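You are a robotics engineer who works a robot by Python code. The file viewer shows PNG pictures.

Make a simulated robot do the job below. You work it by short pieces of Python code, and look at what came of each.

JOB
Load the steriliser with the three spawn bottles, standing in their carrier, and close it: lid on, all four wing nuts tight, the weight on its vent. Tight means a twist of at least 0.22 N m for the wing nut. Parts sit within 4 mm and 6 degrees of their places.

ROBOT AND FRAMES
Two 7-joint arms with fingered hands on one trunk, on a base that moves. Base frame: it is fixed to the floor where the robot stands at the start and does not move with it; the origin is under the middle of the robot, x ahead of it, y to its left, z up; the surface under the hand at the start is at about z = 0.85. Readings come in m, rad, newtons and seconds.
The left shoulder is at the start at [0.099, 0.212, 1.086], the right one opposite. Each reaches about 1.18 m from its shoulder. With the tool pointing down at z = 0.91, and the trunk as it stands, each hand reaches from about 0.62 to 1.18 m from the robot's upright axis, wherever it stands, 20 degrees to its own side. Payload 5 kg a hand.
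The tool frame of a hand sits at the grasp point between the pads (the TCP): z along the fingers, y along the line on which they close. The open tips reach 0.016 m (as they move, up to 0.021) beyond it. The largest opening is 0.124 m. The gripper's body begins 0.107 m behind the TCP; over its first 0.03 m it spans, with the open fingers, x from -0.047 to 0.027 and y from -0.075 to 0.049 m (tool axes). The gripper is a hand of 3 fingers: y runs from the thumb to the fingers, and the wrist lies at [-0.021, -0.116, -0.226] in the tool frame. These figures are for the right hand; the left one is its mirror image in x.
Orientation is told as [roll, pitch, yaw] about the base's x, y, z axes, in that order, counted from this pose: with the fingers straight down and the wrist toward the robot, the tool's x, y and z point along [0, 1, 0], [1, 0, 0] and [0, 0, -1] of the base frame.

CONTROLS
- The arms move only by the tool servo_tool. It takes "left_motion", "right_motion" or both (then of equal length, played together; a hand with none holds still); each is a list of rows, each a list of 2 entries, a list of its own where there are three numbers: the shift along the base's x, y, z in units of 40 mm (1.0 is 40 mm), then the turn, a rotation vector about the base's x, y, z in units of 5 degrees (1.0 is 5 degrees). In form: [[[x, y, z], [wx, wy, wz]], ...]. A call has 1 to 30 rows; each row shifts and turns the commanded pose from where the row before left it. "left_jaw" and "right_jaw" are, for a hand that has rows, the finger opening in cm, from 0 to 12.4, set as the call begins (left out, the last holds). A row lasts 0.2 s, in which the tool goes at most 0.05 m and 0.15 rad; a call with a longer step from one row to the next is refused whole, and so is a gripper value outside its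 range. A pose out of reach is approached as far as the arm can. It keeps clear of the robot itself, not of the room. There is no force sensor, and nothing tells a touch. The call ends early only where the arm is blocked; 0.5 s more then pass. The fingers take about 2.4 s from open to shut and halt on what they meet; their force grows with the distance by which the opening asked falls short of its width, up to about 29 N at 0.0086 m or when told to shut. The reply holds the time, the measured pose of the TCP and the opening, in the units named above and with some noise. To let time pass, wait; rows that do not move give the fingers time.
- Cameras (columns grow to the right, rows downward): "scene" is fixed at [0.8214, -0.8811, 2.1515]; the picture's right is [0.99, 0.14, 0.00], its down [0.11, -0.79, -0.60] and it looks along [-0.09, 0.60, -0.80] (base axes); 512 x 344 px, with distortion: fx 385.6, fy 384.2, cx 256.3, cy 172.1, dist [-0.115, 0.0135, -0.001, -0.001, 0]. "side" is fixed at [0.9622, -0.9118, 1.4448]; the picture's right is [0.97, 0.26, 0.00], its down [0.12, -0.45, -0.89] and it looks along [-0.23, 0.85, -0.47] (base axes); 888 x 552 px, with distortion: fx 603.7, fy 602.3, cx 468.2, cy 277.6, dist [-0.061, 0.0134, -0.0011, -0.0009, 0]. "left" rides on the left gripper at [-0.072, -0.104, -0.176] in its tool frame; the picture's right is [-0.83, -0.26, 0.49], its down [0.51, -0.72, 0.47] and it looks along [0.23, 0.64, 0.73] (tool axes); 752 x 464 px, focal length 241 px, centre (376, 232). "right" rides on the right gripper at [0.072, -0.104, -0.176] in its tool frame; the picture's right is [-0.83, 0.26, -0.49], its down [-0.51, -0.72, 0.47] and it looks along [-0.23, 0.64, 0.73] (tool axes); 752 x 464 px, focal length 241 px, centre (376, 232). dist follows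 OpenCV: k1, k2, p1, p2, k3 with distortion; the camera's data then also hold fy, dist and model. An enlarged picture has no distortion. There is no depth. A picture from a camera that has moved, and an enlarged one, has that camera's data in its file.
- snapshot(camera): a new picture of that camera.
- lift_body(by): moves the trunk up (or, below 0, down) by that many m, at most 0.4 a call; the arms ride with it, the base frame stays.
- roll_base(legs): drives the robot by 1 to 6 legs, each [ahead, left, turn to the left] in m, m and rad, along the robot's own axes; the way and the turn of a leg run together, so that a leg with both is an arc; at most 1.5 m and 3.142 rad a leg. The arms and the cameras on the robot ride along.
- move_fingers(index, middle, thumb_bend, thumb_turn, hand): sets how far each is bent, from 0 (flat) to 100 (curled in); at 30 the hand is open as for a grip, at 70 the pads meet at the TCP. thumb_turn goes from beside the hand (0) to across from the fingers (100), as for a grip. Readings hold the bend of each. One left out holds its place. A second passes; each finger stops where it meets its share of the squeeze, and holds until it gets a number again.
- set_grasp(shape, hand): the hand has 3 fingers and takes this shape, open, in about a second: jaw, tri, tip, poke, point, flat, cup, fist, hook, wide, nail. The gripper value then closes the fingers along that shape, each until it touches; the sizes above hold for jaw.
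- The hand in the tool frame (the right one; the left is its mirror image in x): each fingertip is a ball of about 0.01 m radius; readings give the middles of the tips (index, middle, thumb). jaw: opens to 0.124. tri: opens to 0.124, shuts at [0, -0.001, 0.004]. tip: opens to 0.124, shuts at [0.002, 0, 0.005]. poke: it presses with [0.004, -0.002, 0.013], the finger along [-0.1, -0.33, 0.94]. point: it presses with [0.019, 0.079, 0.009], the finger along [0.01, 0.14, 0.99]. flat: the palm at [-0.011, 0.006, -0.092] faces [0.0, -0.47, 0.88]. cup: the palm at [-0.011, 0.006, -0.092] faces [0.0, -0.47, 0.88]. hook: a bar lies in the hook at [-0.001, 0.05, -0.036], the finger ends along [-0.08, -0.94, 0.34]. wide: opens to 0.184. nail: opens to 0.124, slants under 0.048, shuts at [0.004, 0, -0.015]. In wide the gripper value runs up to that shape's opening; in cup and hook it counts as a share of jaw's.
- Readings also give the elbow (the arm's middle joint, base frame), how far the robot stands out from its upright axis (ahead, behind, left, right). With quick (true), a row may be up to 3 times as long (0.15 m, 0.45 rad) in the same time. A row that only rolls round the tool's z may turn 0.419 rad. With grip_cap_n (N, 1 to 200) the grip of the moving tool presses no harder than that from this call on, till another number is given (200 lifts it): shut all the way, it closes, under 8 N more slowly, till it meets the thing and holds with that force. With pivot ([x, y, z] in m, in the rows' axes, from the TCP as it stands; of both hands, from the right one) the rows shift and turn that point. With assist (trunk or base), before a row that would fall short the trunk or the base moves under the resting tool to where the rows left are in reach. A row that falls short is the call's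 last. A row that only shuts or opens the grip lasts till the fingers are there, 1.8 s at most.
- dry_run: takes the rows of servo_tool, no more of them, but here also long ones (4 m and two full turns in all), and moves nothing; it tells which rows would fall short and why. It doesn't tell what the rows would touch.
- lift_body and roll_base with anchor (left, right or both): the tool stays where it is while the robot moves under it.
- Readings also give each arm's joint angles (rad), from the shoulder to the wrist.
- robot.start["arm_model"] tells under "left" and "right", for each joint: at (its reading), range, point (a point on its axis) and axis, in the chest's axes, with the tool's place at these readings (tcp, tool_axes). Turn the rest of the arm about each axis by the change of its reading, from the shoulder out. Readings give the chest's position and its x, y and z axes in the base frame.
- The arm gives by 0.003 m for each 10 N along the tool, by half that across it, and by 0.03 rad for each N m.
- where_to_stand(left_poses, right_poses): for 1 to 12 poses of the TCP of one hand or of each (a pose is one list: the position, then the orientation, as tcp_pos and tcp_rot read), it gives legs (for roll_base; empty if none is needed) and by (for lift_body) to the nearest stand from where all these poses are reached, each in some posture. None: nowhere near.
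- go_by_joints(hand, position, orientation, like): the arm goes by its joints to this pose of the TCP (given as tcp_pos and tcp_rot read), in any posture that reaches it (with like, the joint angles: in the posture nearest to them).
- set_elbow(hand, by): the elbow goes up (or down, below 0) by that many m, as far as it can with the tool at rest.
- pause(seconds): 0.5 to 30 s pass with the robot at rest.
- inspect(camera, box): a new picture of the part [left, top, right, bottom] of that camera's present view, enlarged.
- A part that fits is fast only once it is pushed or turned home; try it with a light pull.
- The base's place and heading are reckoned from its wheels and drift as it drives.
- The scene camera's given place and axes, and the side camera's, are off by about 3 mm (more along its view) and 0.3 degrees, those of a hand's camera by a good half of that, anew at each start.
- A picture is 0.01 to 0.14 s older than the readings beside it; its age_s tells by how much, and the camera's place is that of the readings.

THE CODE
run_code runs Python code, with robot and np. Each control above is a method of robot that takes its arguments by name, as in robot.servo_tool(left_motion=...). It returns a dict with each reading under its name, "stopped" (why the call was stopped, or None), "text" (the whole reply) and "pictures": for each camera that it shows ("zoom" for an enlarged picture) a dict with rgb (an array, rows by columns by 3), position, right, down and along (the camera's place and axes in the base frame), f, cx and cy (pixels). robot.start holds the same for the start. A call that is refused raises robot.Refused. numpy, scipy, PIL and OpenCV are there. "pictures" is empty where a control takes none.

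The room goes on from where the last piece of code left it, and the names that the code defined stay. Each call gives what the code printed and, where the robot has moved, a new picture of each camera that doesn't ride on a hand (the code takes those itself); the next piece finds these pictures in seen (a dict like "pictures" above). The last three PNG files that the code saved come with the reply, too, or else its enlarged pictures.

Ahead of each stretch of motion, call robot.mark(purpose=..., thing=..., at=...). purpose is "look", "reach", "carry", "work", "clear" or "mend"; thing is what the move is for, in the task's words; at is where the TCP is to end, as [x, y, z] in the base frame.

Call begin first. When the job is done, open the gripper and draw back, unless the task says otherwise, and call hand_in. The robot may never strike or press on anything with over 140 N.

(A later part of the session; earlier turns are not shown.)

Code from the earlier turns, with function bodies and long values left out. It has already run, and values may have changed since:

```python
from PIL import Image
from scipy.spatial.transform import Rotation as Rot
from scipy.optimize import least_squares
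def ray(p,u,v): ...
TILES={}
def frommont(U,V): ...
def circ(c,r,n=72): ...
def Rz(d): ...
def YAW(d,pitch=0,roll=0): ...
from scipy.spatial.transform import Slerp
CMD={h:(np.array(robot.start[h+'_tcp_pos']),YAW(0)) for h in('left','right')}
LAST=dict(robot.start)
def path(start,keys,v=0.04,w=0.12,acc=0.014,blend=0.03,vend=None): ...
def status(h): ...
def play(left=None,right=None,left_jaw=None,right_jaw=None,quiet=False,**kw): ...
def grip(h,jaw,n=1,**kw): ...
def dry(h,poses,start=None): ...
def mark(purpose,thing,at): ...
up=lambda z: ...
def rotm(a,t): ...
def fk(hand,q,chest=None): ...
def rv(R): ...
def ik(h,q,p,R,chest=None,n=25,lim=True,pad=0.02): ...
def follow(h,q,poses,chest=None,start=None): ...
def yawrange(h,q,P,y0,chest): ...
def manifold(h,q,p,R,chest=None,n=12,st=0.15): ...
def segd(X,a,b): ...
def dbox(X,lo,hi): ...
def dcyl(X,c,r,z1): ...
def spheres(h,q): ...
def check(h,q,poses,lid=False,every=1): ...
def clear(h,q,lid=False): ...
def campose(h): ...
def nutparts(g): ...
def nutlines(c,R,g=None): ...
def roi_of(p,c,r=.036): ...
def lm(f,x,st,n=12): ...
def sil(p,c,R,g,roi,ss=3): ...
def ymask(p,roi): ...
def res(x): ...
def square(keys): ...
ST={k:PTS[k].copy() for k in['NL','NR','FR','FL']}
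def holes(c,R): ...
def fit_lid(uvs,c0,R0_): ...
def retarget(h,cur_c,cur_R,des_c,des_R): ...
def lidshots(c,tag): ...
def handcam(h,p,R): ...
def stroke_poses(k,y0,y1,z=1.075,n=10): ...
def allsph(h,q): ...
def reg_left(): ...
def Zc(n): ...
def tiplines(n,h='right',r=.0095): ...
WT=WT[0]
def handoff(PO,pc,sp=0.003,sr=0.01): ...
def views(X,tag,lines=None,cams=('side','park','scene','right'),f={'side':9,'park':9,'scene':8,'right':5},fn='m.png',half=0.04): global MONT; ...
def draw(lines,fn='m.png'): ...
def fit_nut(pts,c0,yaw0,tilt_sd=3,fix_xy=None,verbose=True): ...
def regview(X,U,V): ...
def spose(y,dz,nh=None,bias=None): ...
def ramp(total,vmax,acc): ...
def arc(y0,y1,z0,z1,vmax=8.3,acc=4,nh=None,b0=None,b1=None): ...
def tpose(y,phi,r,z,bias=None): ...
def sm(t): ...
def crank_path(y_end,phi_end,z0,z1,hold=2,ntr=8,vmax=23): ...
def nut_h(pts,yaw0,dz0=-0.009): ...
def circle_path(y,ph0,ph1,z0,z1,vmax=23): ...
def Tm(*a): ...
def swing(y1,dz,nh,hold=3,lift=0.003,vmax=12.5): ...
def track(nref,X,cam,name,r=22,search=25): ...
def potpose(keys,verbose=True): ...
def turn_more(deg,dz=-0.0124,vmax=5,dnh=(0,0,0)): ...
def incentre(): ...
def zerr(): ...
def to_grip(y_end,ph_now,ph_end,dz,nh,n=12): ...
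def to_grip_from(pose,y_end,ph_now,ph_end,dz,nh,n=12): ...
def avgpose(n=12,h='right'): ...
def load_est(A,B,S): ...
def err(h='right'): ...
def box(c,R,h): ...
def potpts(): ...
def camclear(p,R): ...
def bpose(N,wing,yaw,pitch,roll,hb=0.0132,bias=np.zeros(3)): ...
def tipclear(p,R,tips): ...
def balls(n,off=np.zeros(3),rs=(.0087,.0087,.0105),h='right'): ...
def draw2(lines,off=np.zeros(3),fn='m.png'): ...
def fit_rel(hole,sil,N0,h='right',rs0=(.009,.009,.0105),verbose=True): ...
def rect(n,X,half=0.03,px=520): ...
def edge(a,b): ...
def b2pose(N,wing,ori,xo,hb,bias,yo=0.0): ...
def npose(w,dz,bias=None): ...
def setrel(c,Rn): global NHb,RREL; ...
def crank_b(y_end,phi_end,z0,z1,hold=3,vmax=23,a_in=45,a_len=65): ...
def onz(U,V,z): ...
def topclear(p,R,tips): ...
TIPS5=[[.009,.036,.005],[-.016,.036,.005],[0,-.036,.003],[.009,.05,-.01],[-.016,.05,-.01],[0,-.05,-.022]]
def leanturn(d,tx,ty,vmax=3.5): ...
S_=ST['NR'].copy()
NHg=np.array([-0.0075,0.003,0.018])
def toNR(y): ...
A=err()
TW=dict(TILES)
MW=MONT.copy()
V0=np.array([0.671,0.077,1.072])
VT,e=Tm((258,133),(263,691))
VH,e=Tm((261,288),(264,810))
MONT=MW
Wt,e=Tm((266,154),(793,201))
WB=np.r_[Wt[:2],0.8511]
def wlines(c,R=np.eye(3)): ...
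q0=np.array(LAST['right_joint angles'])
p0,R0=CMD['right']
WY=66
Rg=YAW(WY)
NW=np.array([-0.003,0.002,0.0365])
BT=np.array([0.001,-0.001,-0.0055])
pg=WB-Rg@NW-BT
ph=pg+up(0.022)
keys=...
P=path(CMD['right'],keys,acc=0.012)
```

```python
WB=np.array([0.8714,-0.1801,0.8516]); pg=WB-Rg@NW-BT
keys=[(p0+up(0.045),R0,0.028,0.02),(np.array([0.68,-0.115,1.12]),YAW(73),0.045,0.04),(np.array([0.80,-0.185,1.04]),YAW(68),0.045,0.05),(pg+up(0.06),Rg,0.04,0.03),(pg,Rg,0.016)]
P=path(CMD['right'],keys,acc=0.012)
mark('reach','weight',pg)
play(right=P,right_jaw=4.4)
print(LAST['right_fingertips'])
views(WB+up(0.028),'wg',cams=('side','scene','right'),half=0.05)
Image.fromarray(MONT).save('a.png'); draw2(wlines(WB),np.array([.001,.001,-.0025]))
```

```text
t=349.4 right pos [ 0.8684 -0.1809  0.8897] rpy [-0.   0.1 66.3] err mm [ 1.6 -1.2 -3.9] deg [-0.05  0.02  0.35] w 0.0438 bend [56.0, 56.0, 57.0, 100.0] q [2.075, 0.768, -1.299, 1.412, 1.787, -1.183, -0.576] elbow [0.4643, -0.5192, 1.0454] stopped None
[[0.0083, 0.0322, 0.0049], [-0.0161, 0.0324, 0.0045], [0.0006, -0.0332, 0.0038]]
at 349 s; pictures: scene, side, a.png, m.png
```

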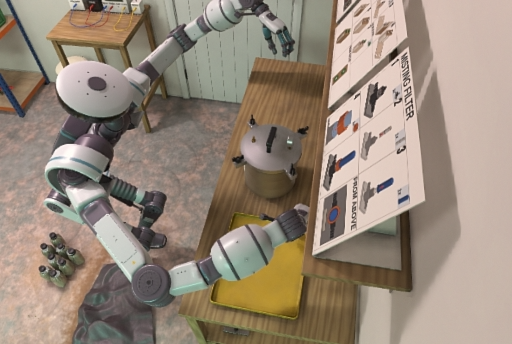

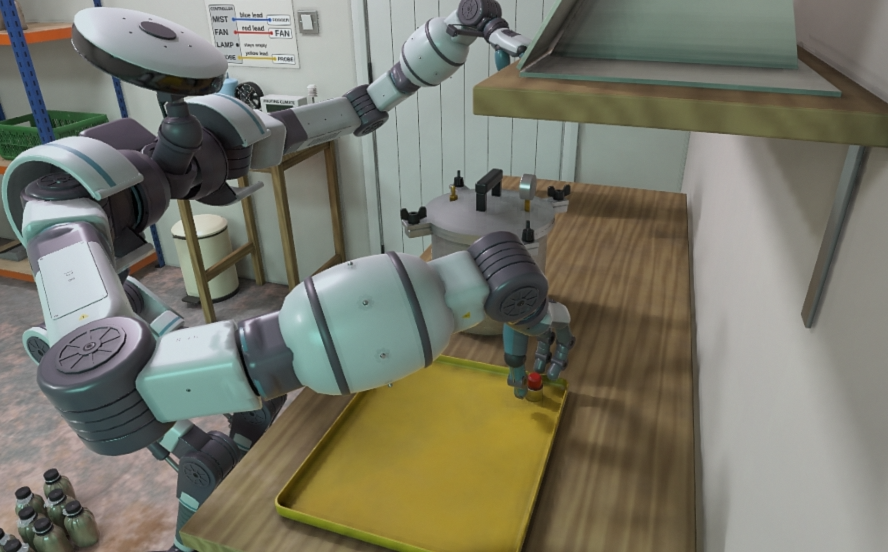

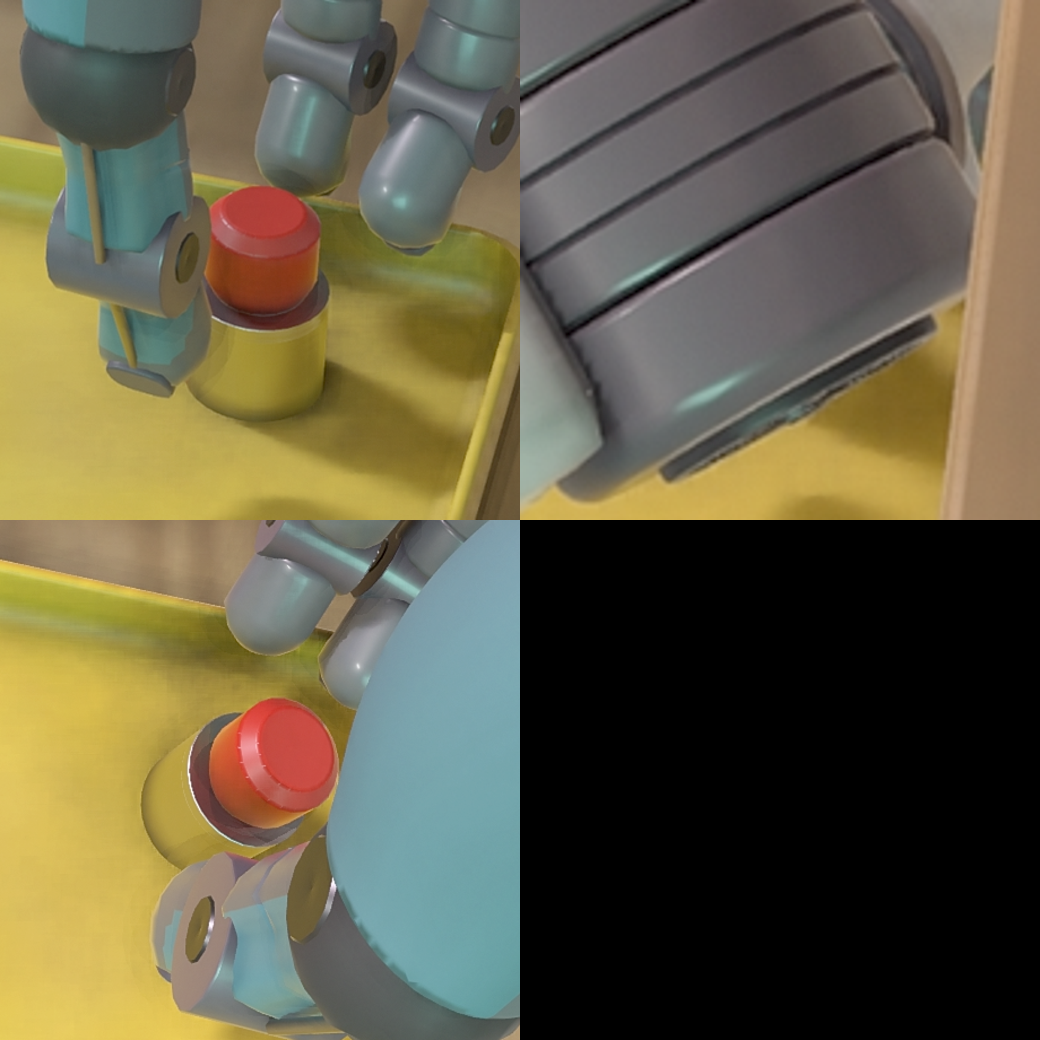

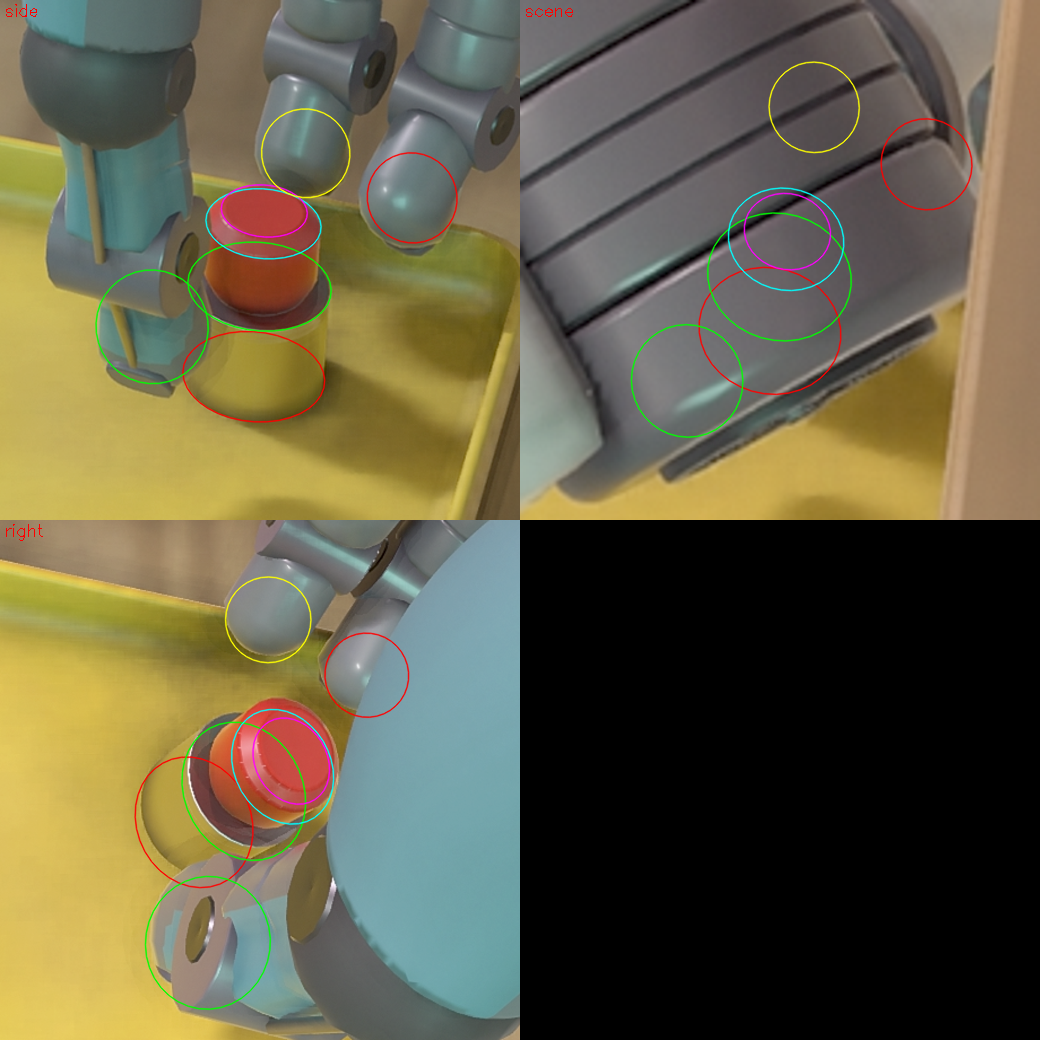

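```python
grip('right',0,n=2,grip_cap_n=14); print(LAST['right_fingertips'])
views(WB+up(0.025),'wk',cams=('side','right'),half=0.04)
Image.fromarray(MONT).save('a.png'); draw(wlines(WB))
```

```text
t=351.4 right pos [ 0.8684 -0.181   0.8896] rpy [-0.   0.1 66.3] err mm [ 1.6 -1.3 -4. ] deg [-0.05  0.02  0.35] w 0.012 bend [66.0, 67.0, 65.0, 100.0] q [2.075, 0.768, -1.299, 1.412, 1.785, -1.183, -0.576] elbow [0.4643, -0.5192, 1.0454] stopped None
[[0.0077, 0.0153, 0.0056], [-0.0166, 0.0137, 0.0051], [0.0003, -0.0178, 0.0033]]
at 351 s; pictures: scene, side, a.png, m.png
```

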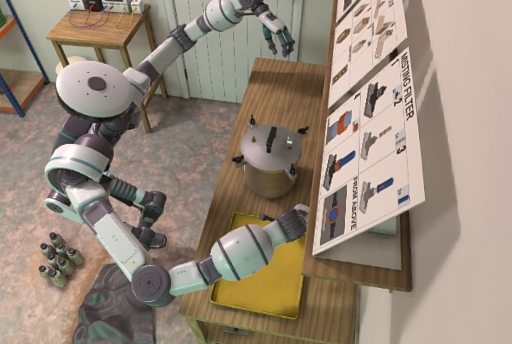

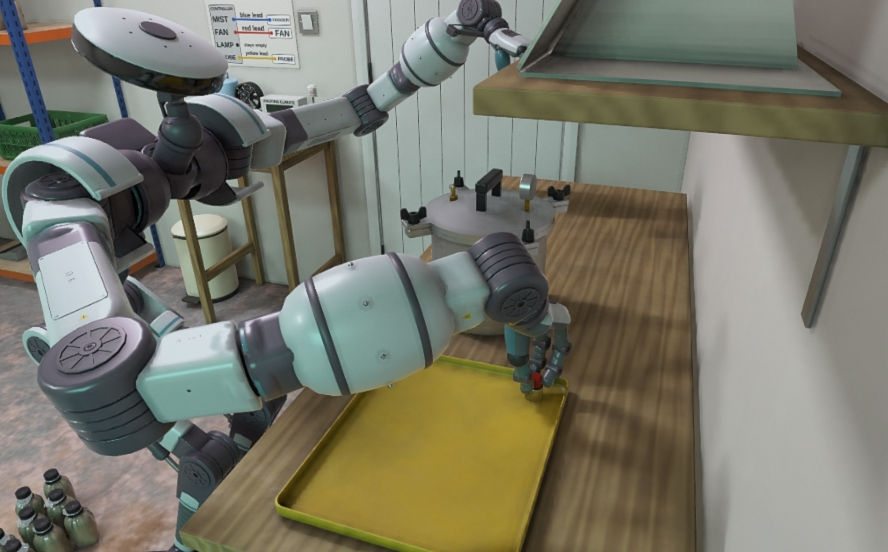

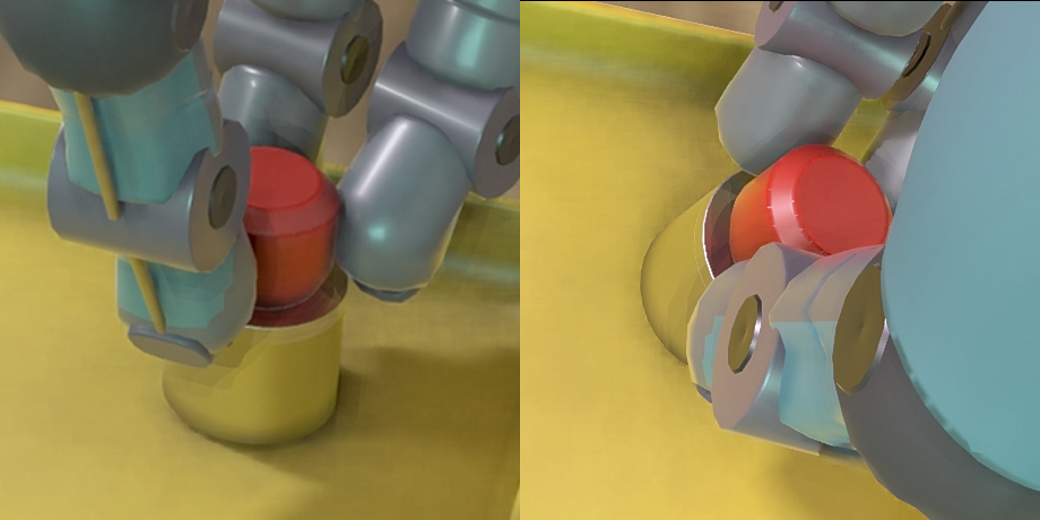

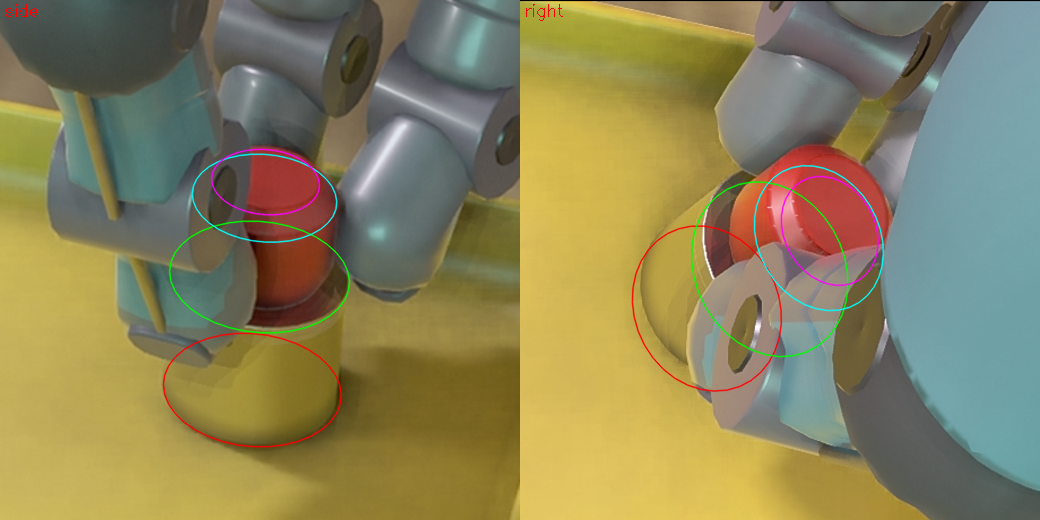

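```python
S_=np.array([0.6713,0.0761,1.0875]); BIAS=np.array([0.0012,-0.0002,-0.0055])
p0,R0=CMD['right']; NHb=R0.T@(WB+[0,0.0005,0]-p0-np.array([0.0024,-0.0003,-0.0066])); RREL=R0.T@np.eye(3); print(NHb*1000)
ph,Rh=npose(0,0.011)
keys=[(p0+up(0.04),R0,0.022,0.02),(np.array([0.79,-0.165,1.06]),R0,0.042,0.05),(np.array([0.715,-0.09,1.158]),Rh,0.042,0.04),(ph+up(0.018),Rh,0.036,0.02),(ph,Rh,0.011)]
P=path(CMD['right'],keys,acc=0.011); print(len(P),ph)
PC=np.array([0.7405,0.0685,1.0636])
for k in ST: ST[k]=PC+Rz(-1.5)@(ST[k]-np.array([0.7375,0.0696,1.0636]))
PP=np.vstack([potpts()]+nutlines(ST['FR']+up(-.0124),Rz(-75))+nutlines(ST['NR']+up(-.0124),Rz(-152)))
qs=check('right',np.array(LAST['right_joint angles']),P+[npose(0,-0.018)])
TP=[[.008,.015,.005],[-.016,.015,.005],[0,-.018,.003],list(NHb-[0,0,.005]),[.009,.035,-.008],[-.016,.035,-.008],[-.016,.045,-.04],[.009,.045,-.04]]
HD=np.array([np.r_[PC[0]+dx,PC[1]+t,1.112] for t in np.linspace(-.06,.06,25) for dx in(-.009,.009)])
print([float(round(min(tipclear(p+BIAS,R,TP),np.linalg.norm(np.array([p+BIAS+R@np.array(t) for t in TP])[:,None]-HD[None],axis=2).min()-.012),3)) for p,R in P+[npose(0,-0.018)]])
```

```text
[-1.8024  1.2479 35.4   ]
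18 [0.6679 0.0759 1.1394]
right ik err 0.0002 margin 0.504 {'shelf': 0.085, 'table': 0.138, 'pot': 0.133} qend [ 2.4143  0.5575 -1.2881  1.8247  1.7384 -1.2641  0.1873] elbow [ 0.5121 -0.4345  1.1839]
[0.117, 0.104, 0.089, 0.068, 0.052, 0.049, 0.053, 0.055, 0.066, 0.064, 0.051, 0.038, 0.029, 0.034, 0.039, 0.04, 0.036, 0.033, 0.022]
at 351 s; pictures: none, as the robot has not moved
```

```python
mark('carry','weight',npose(0,-0.018)[0])
play(right=P); print(LAST['right_fingertips'])
views(S_+up(0.014),'wv',half=0.045)
Image.fromarray(MONT).save('a.png'); draw(wlines(S_+up(0.011))+[circ(S_,.002,12),circ(S_+up(-.0185),.0035,16)])
```

```text
t=355.4 right pos [0.67   0.0747 1.136 ] rpy [ 0.   0.2 66.3] err mm [ 2.1 -1.2 -3.4] deg [-0.16  0.07  0.35] w 0.0126 bend [66.0, 67.0, 65.0, 100.0] q [2.429, 0.543, -1.269, 1.791, 1.763, -1.295, 0.171] elbow [0.511, -0.43, 1.1991] stopped None
[[0.0089, 0.0159, 0.0044], [-0.0166, 0.0137, 0.0051], [-0.0002, -0.0173, 0.003]]
at 355 s; pictures: scene, side, a.png, m.png
```

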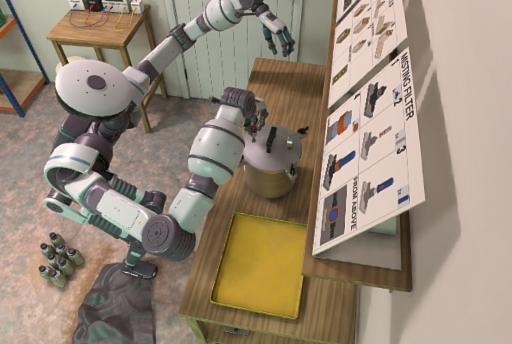

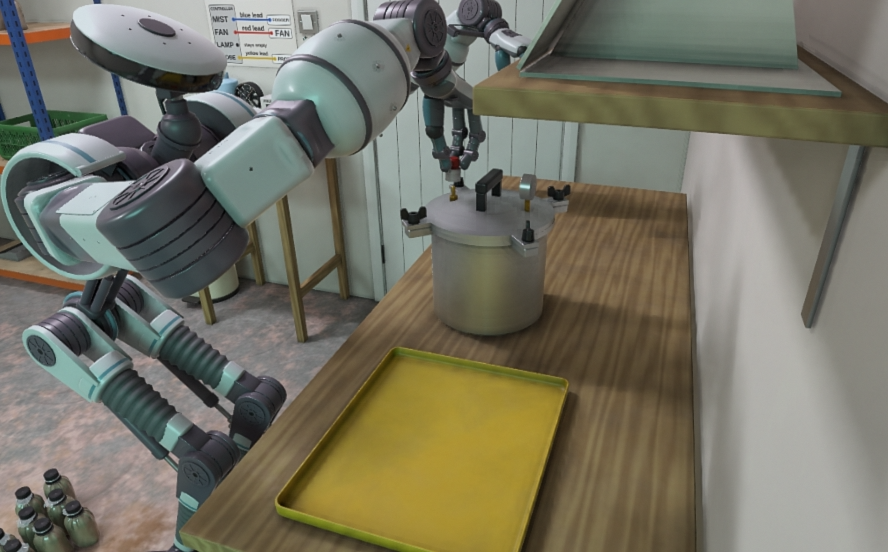

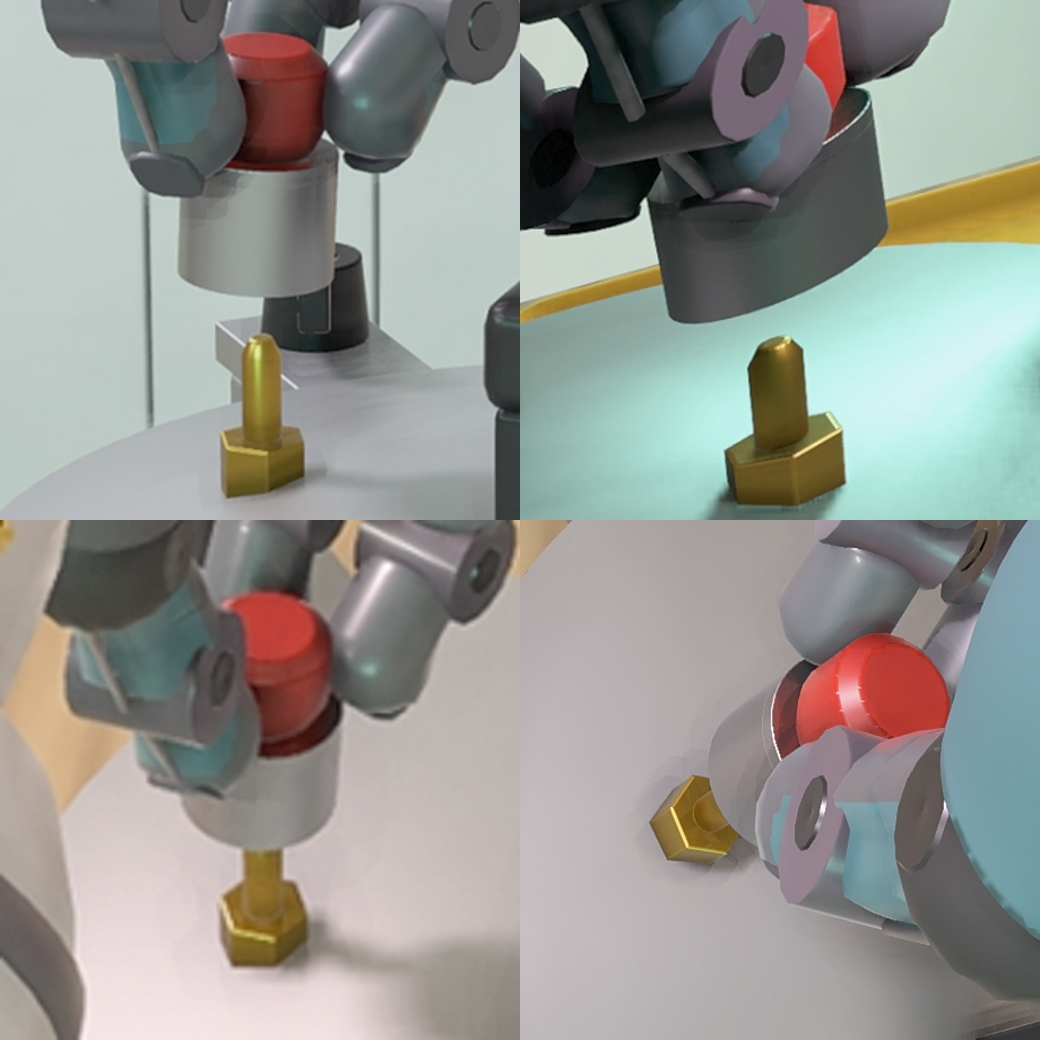

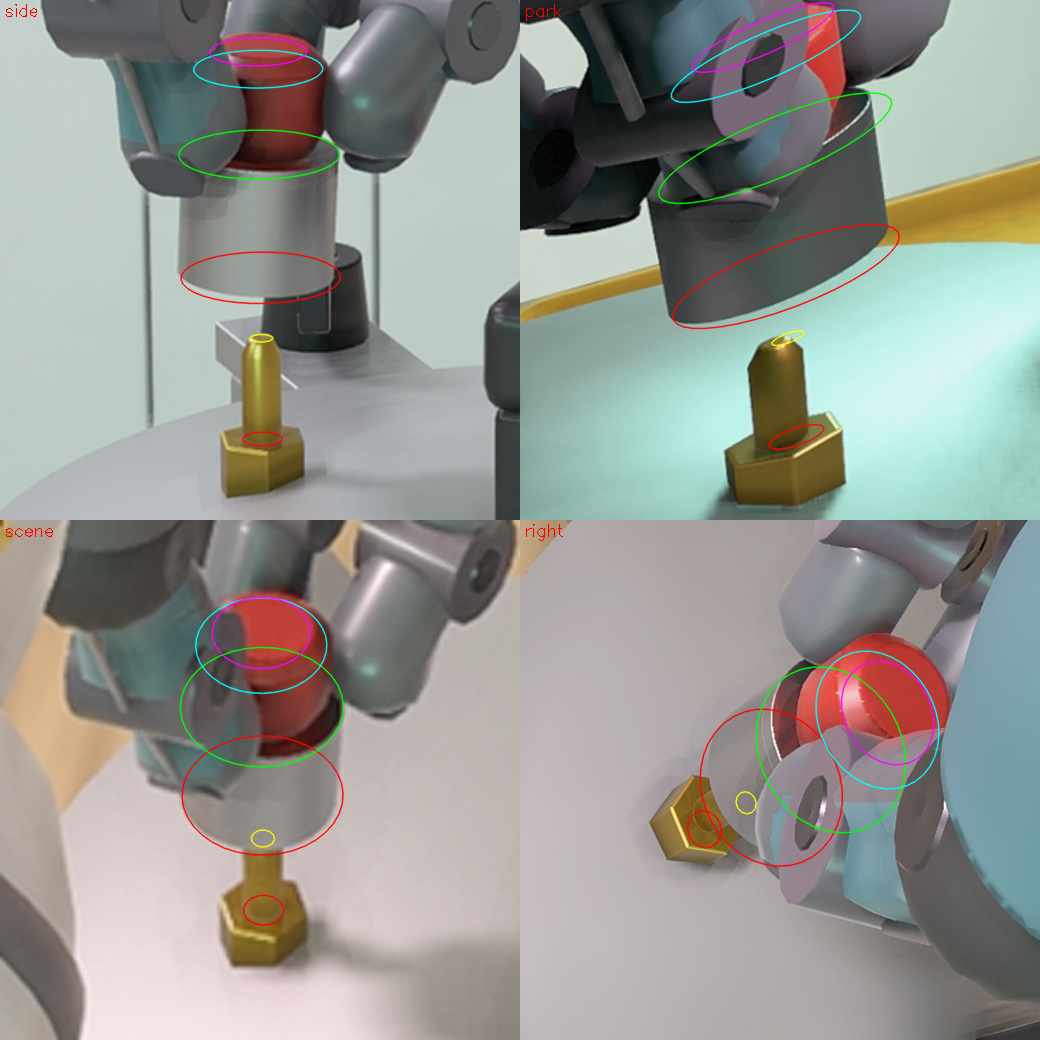

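```python
regview(S_,261,338); regview(S_,776,342)
def fit_w(pts,c0,r0=.0135):
    ob=[(m,)+frommont(U,V)[1:] for m,U,V in pts]; cams={n:Zc(n) for _,n,_,_ in ob}
    def pose(x): return c0+x[:3]/1000,Rot.from_rotvec(np.radians([x[3],x[4],0])).as_matrix()
    def res(x):
        c,R=pose(x); r=[]; CF={'b':circ([0,0,0],r0+x[5]/1000,180),'t':circ([0,0,.022+x[6]/1000],r0+x[5]/1000,180)}
        for m,n,u,v in ob:
            o,d=ray(cams[n],u,v)
            if m=='k': e=c+R@[0,0,.040+x[7]/1000]-o; r+=list((e-d*(e@d))*1000)
            else:
                e=c+CF[m]@R.T-o; e=e-np.outer(e@d,d); a,b=e[:-1],e[1:]; t=np.clip(-(a*(b-a)).sum(1)/((b-a)**2).sum(1),0,1); r.append(np.linalg.norm(a+(b-a)*t[:,None],axis=1).min()*1000)
        return np.r_[np.array(r)/.25,x[:3]/10,x[3:5]/6,x[5:]/.4]
    s=least_squares(res,np.zeros(8)); c,R=pose(s.x); print('off mm',((c-S_)*1000).round(2),'tilt',s.x[3:5].round(1),s.x[5:].round(2),'res',np.abs(s.fun[:-8]).max()*.25); return c,R
pts=[('b',*x) for x in[(178,270),(190,285),(220,293),(256,296),(295,293),(325,283),(335,272),(668,312),(680,323),(720,321),(780,302),(840,272),(875,248),(887,228),(183,800),(195,825),(225,843),(260,849),(300,840),(328,818),(337,790)]]
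pts+=[('t',*x) for x in[(337,148),(320,166),(280,171),(240,170),(870,98),(860,89),(850,125),(825,143),(341,715),(320,745),(275,758)]]+[('k',266,46),('k',270,625)]
c,Rn=fit_w(pts,S_+up(.012))
draw(wlines(c,Rn)+[circ(S_,.002,12)])
```

```text
off mm [-0.51 -0.54 12.26] tilt [-1.2  2.6] [-0.15 -0.05  0.02] res 0.6056835012803625
at 355 s; pictures: m.png
```

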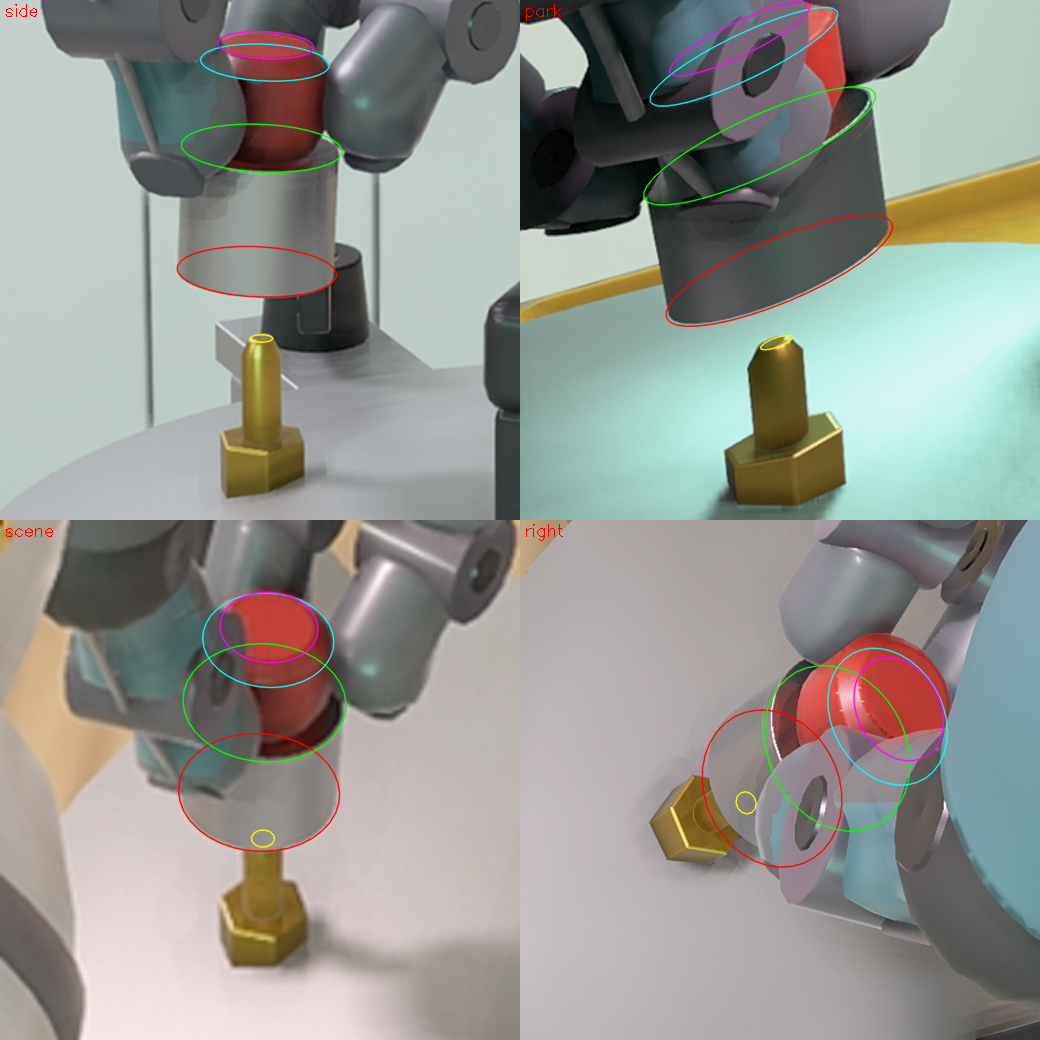

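```python
setrel(c,Rn); E0=err()
pa,Ra=npose(0,0.004); p0,R0=CMD['right']; sl=Slerp([0,1],Rot.from_matrix([R0,Ra]))
play(right=[(p0+(pa-p0)*np.array([a,a,b]),sl(a).as_matrix()) for a,b in((.4,.25),(.85,.65),(1,1))]+[npose(0,z) for z in(0.0015,-0.001,-0.0035,-0.006,-0.007)])
print((err()[0]-E0[0])*1000,LAST['right_fingertips'])
views(S_+up(0.003),'wv2',half=0.04)
Image.fromarray(MONT).save('a.png'); draw(wlines(S_+up(-0.007))+[circ(S_+up(-.0185),.0035,16)])
```

```text
NHb [-1.5545  0.5509 34.1385] axis [-0.033  0.037 -0.999]
t=357.6 right pos [0.6676 0.0753 1.1176] rpy [-1.9 -1.9 66.3] err mm [ 0.7 -0.4 -2.4] deg [-0.18  0.01  0.31] w 0.0117 bend [66.0, 67.0, 66.0, 100.0] q [2.4, 0.569, -1.272, 1.852, 1.7, -1.244, 0.188] elbow [0.5114, -0.4405, 1.1857] stopped None
[-1.3715  0.7584  0.9749] [[0.009, 0.0145, 0.005], [-0.0166, 0.0137, 0.0051], [0.0015, -0.0166, 0.0029]]
at 358 s; pictures: scene, side, a.png, m.png
```

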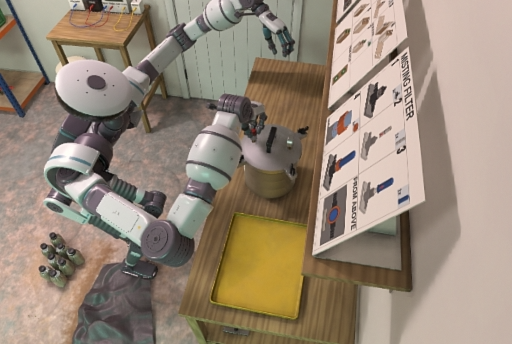

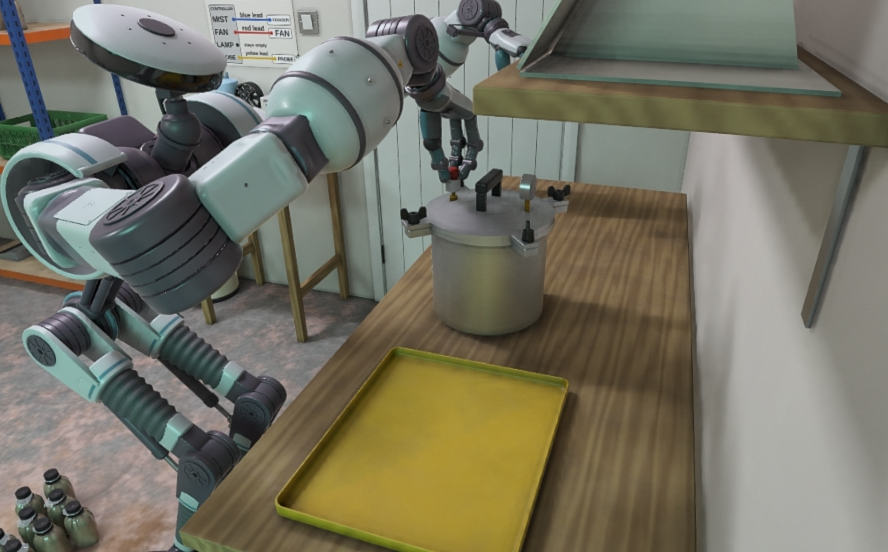

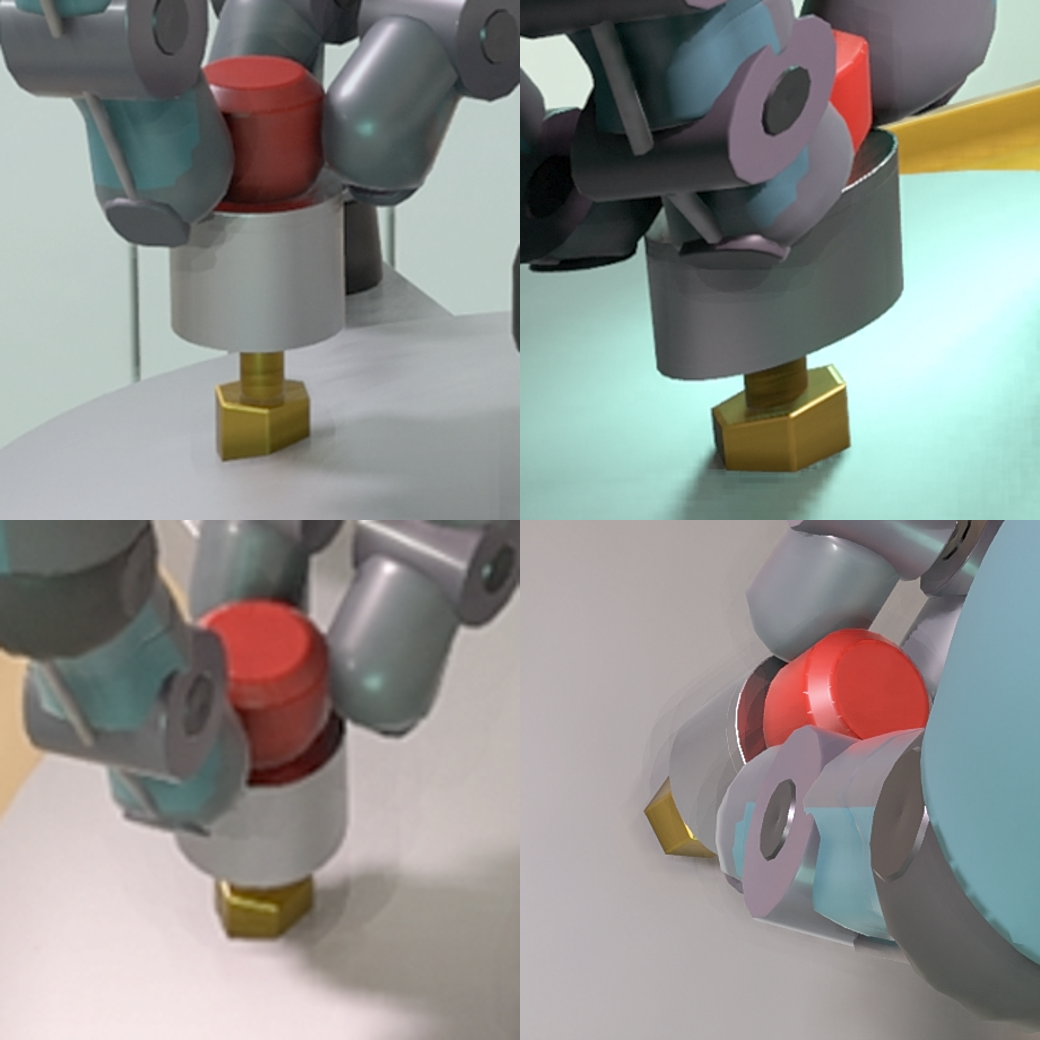

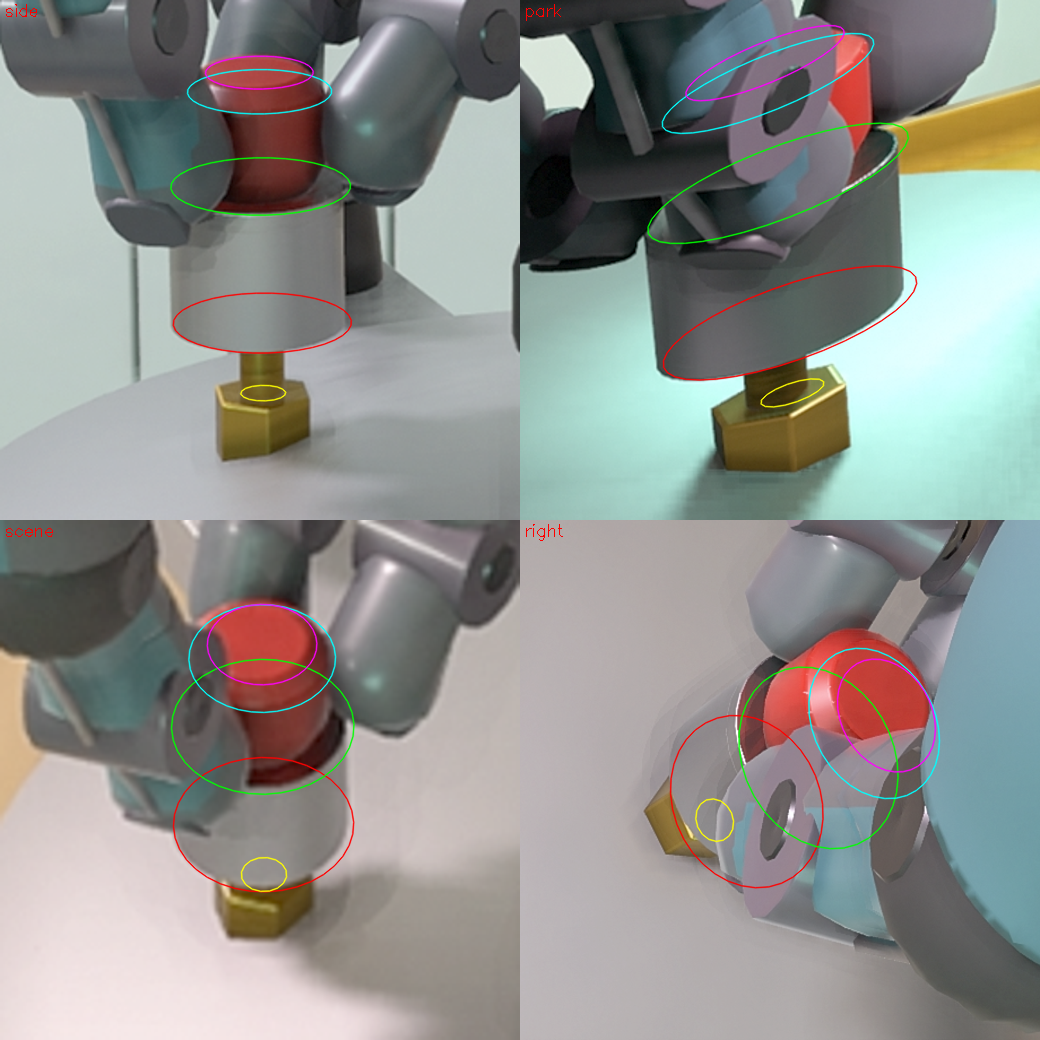

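```python
E1=err(); BIAS=BIAS+[-0.0004,0,0]
play(right=[npose(0,z) for z in(-0.0095,-0.0125,-0.0155,-0.018,-0.0195,-0.0195)])
print((err()[0]-E1[0])*1000,LAST['right_fingertips'])
views(S_+up(-0.003),'wv3',half=0.04)
Image.fromarray(MONT).save('a.png'); draw(wlines(S_+up(-0.0185))+[circ(S_+up(-.0185),.0035,16)])
```

```text
t=358.9 right pos [0.6685 0.0766 1.1049] rpy [-1.9 -1.9 66.3] err mm [ 1.2  0.9 -2.6] deg [-0.18  0.01  0.31] w 0.0117 bend [66.0, 67.0, 66.0, 100.0] q [2.384, 0.572, -1.276, 1.862, 1.684, -1.234, 0.19] elbow [0.5122, -0.4448, 1.1745] stopped None
[ 0.5  1.3 -0.2] [[0.0088, 0.0157, 0.0049], [-0.0148, 0.0138, 0.0048], [0.0015, -0.0166, 0.0029]]
at 359 s; pictures: scene, side, a.png, m.png
```

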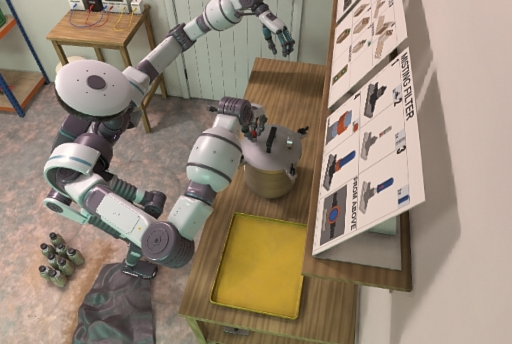

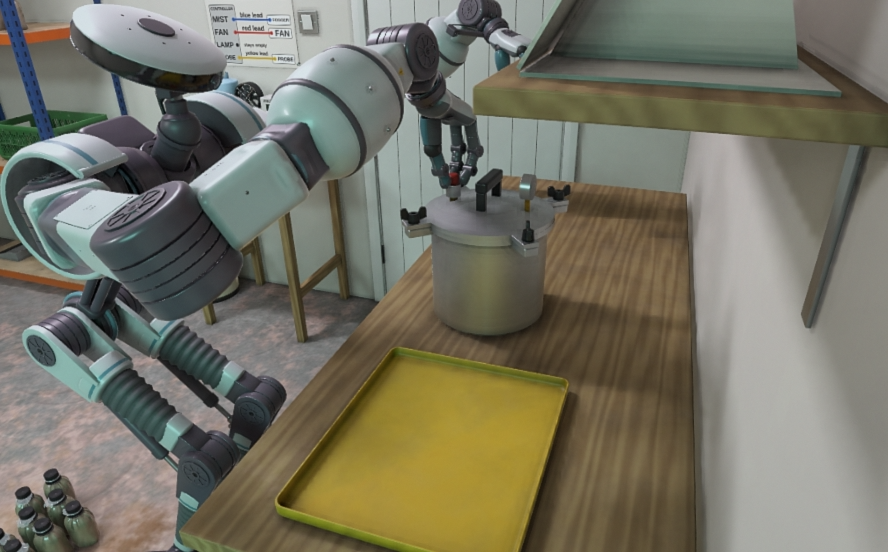

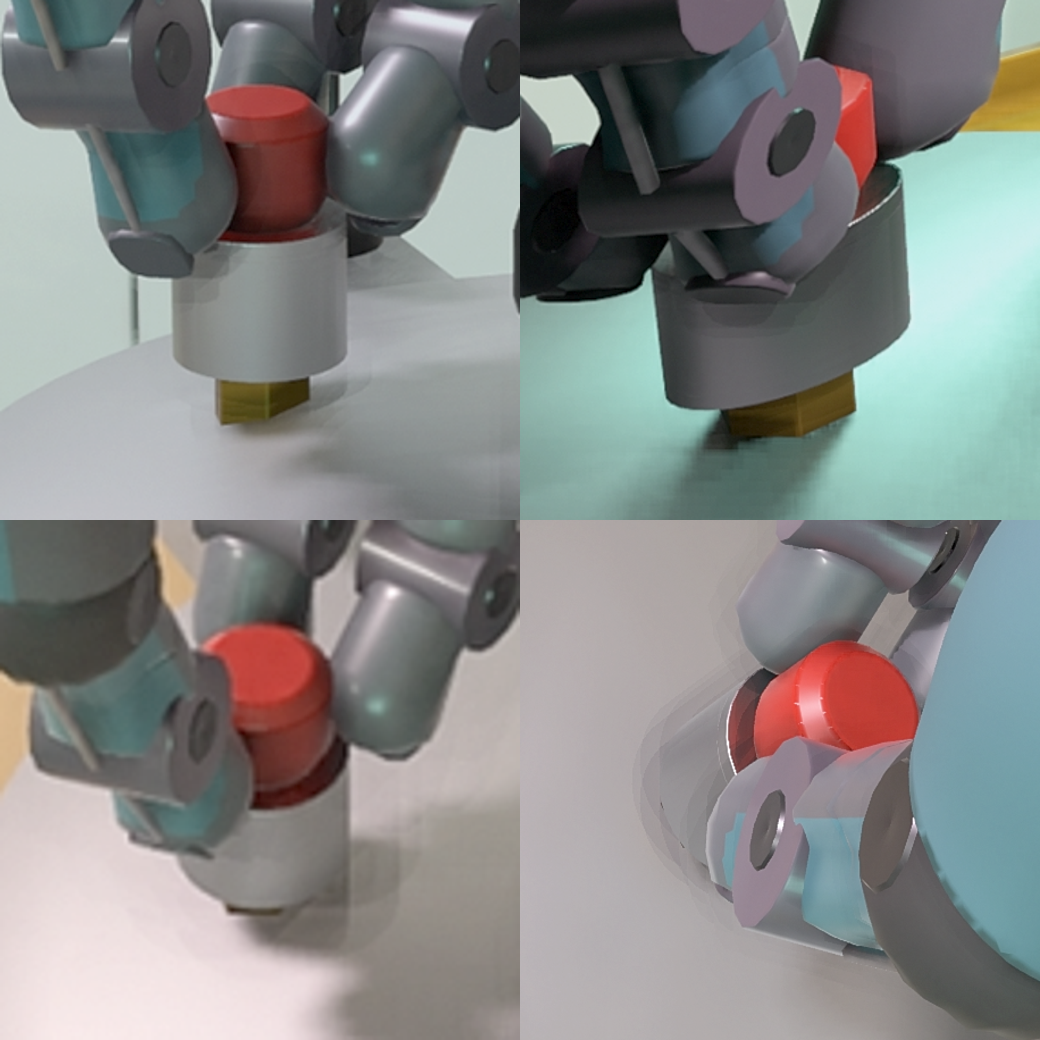

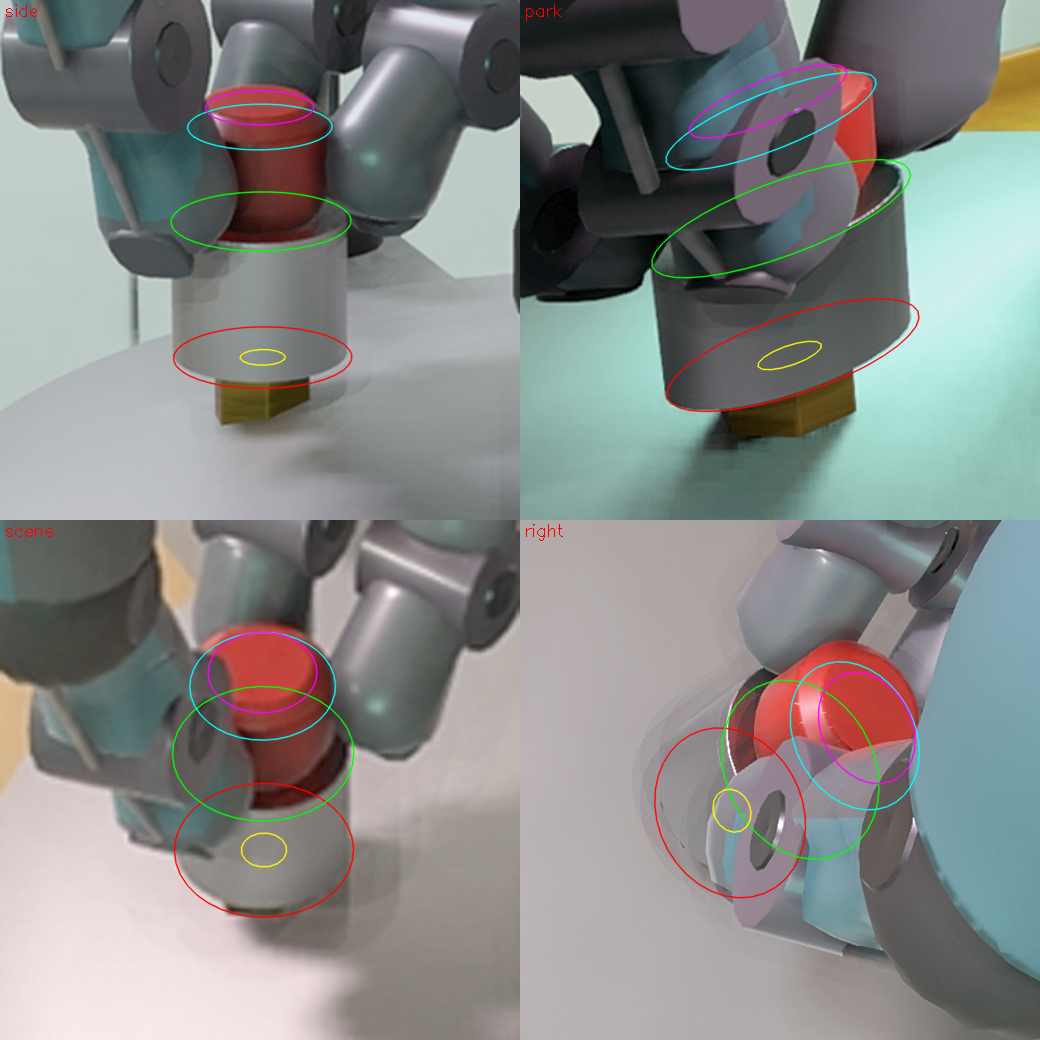

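```python
E2=err()
play(right=[npose(0,z) for z in(-0.021,-0.0225,-0.0225)])
print((err()[0]-E2[0])*1000,LAST['right_fingertips'])
views(S_+up(-0.003),'wv4',half=0.04,cams=('side','park'))
draw(wlines(S_+up(-0.0185))+[circ(S_+up(-.0185),.0035,16)])
```

```text
t=359.6 right pos [0.6685 0.0767 1.1044] rpy [-2.  -2.2 66.2] err mm [ 1.2  1.  -0.1] deg [ 0.06 -0.15  0.19] w 0.012 bend [66.0, 67.0, 66.0, 100.0] q [2.393, 0.578, -1.288, 1.866, 1.688, -1.222, 0.19] elbow [0.5104, -0.4422, 1.1792] stopped None
[0.  0.1 2.5] [[0.0098, 0.0152, 0.0046], [-0.016, 0.0133, 0.0052], [0.0015, -0.0166, 0.0029]]
at 360 s; pictures: scene, side, m.png
```

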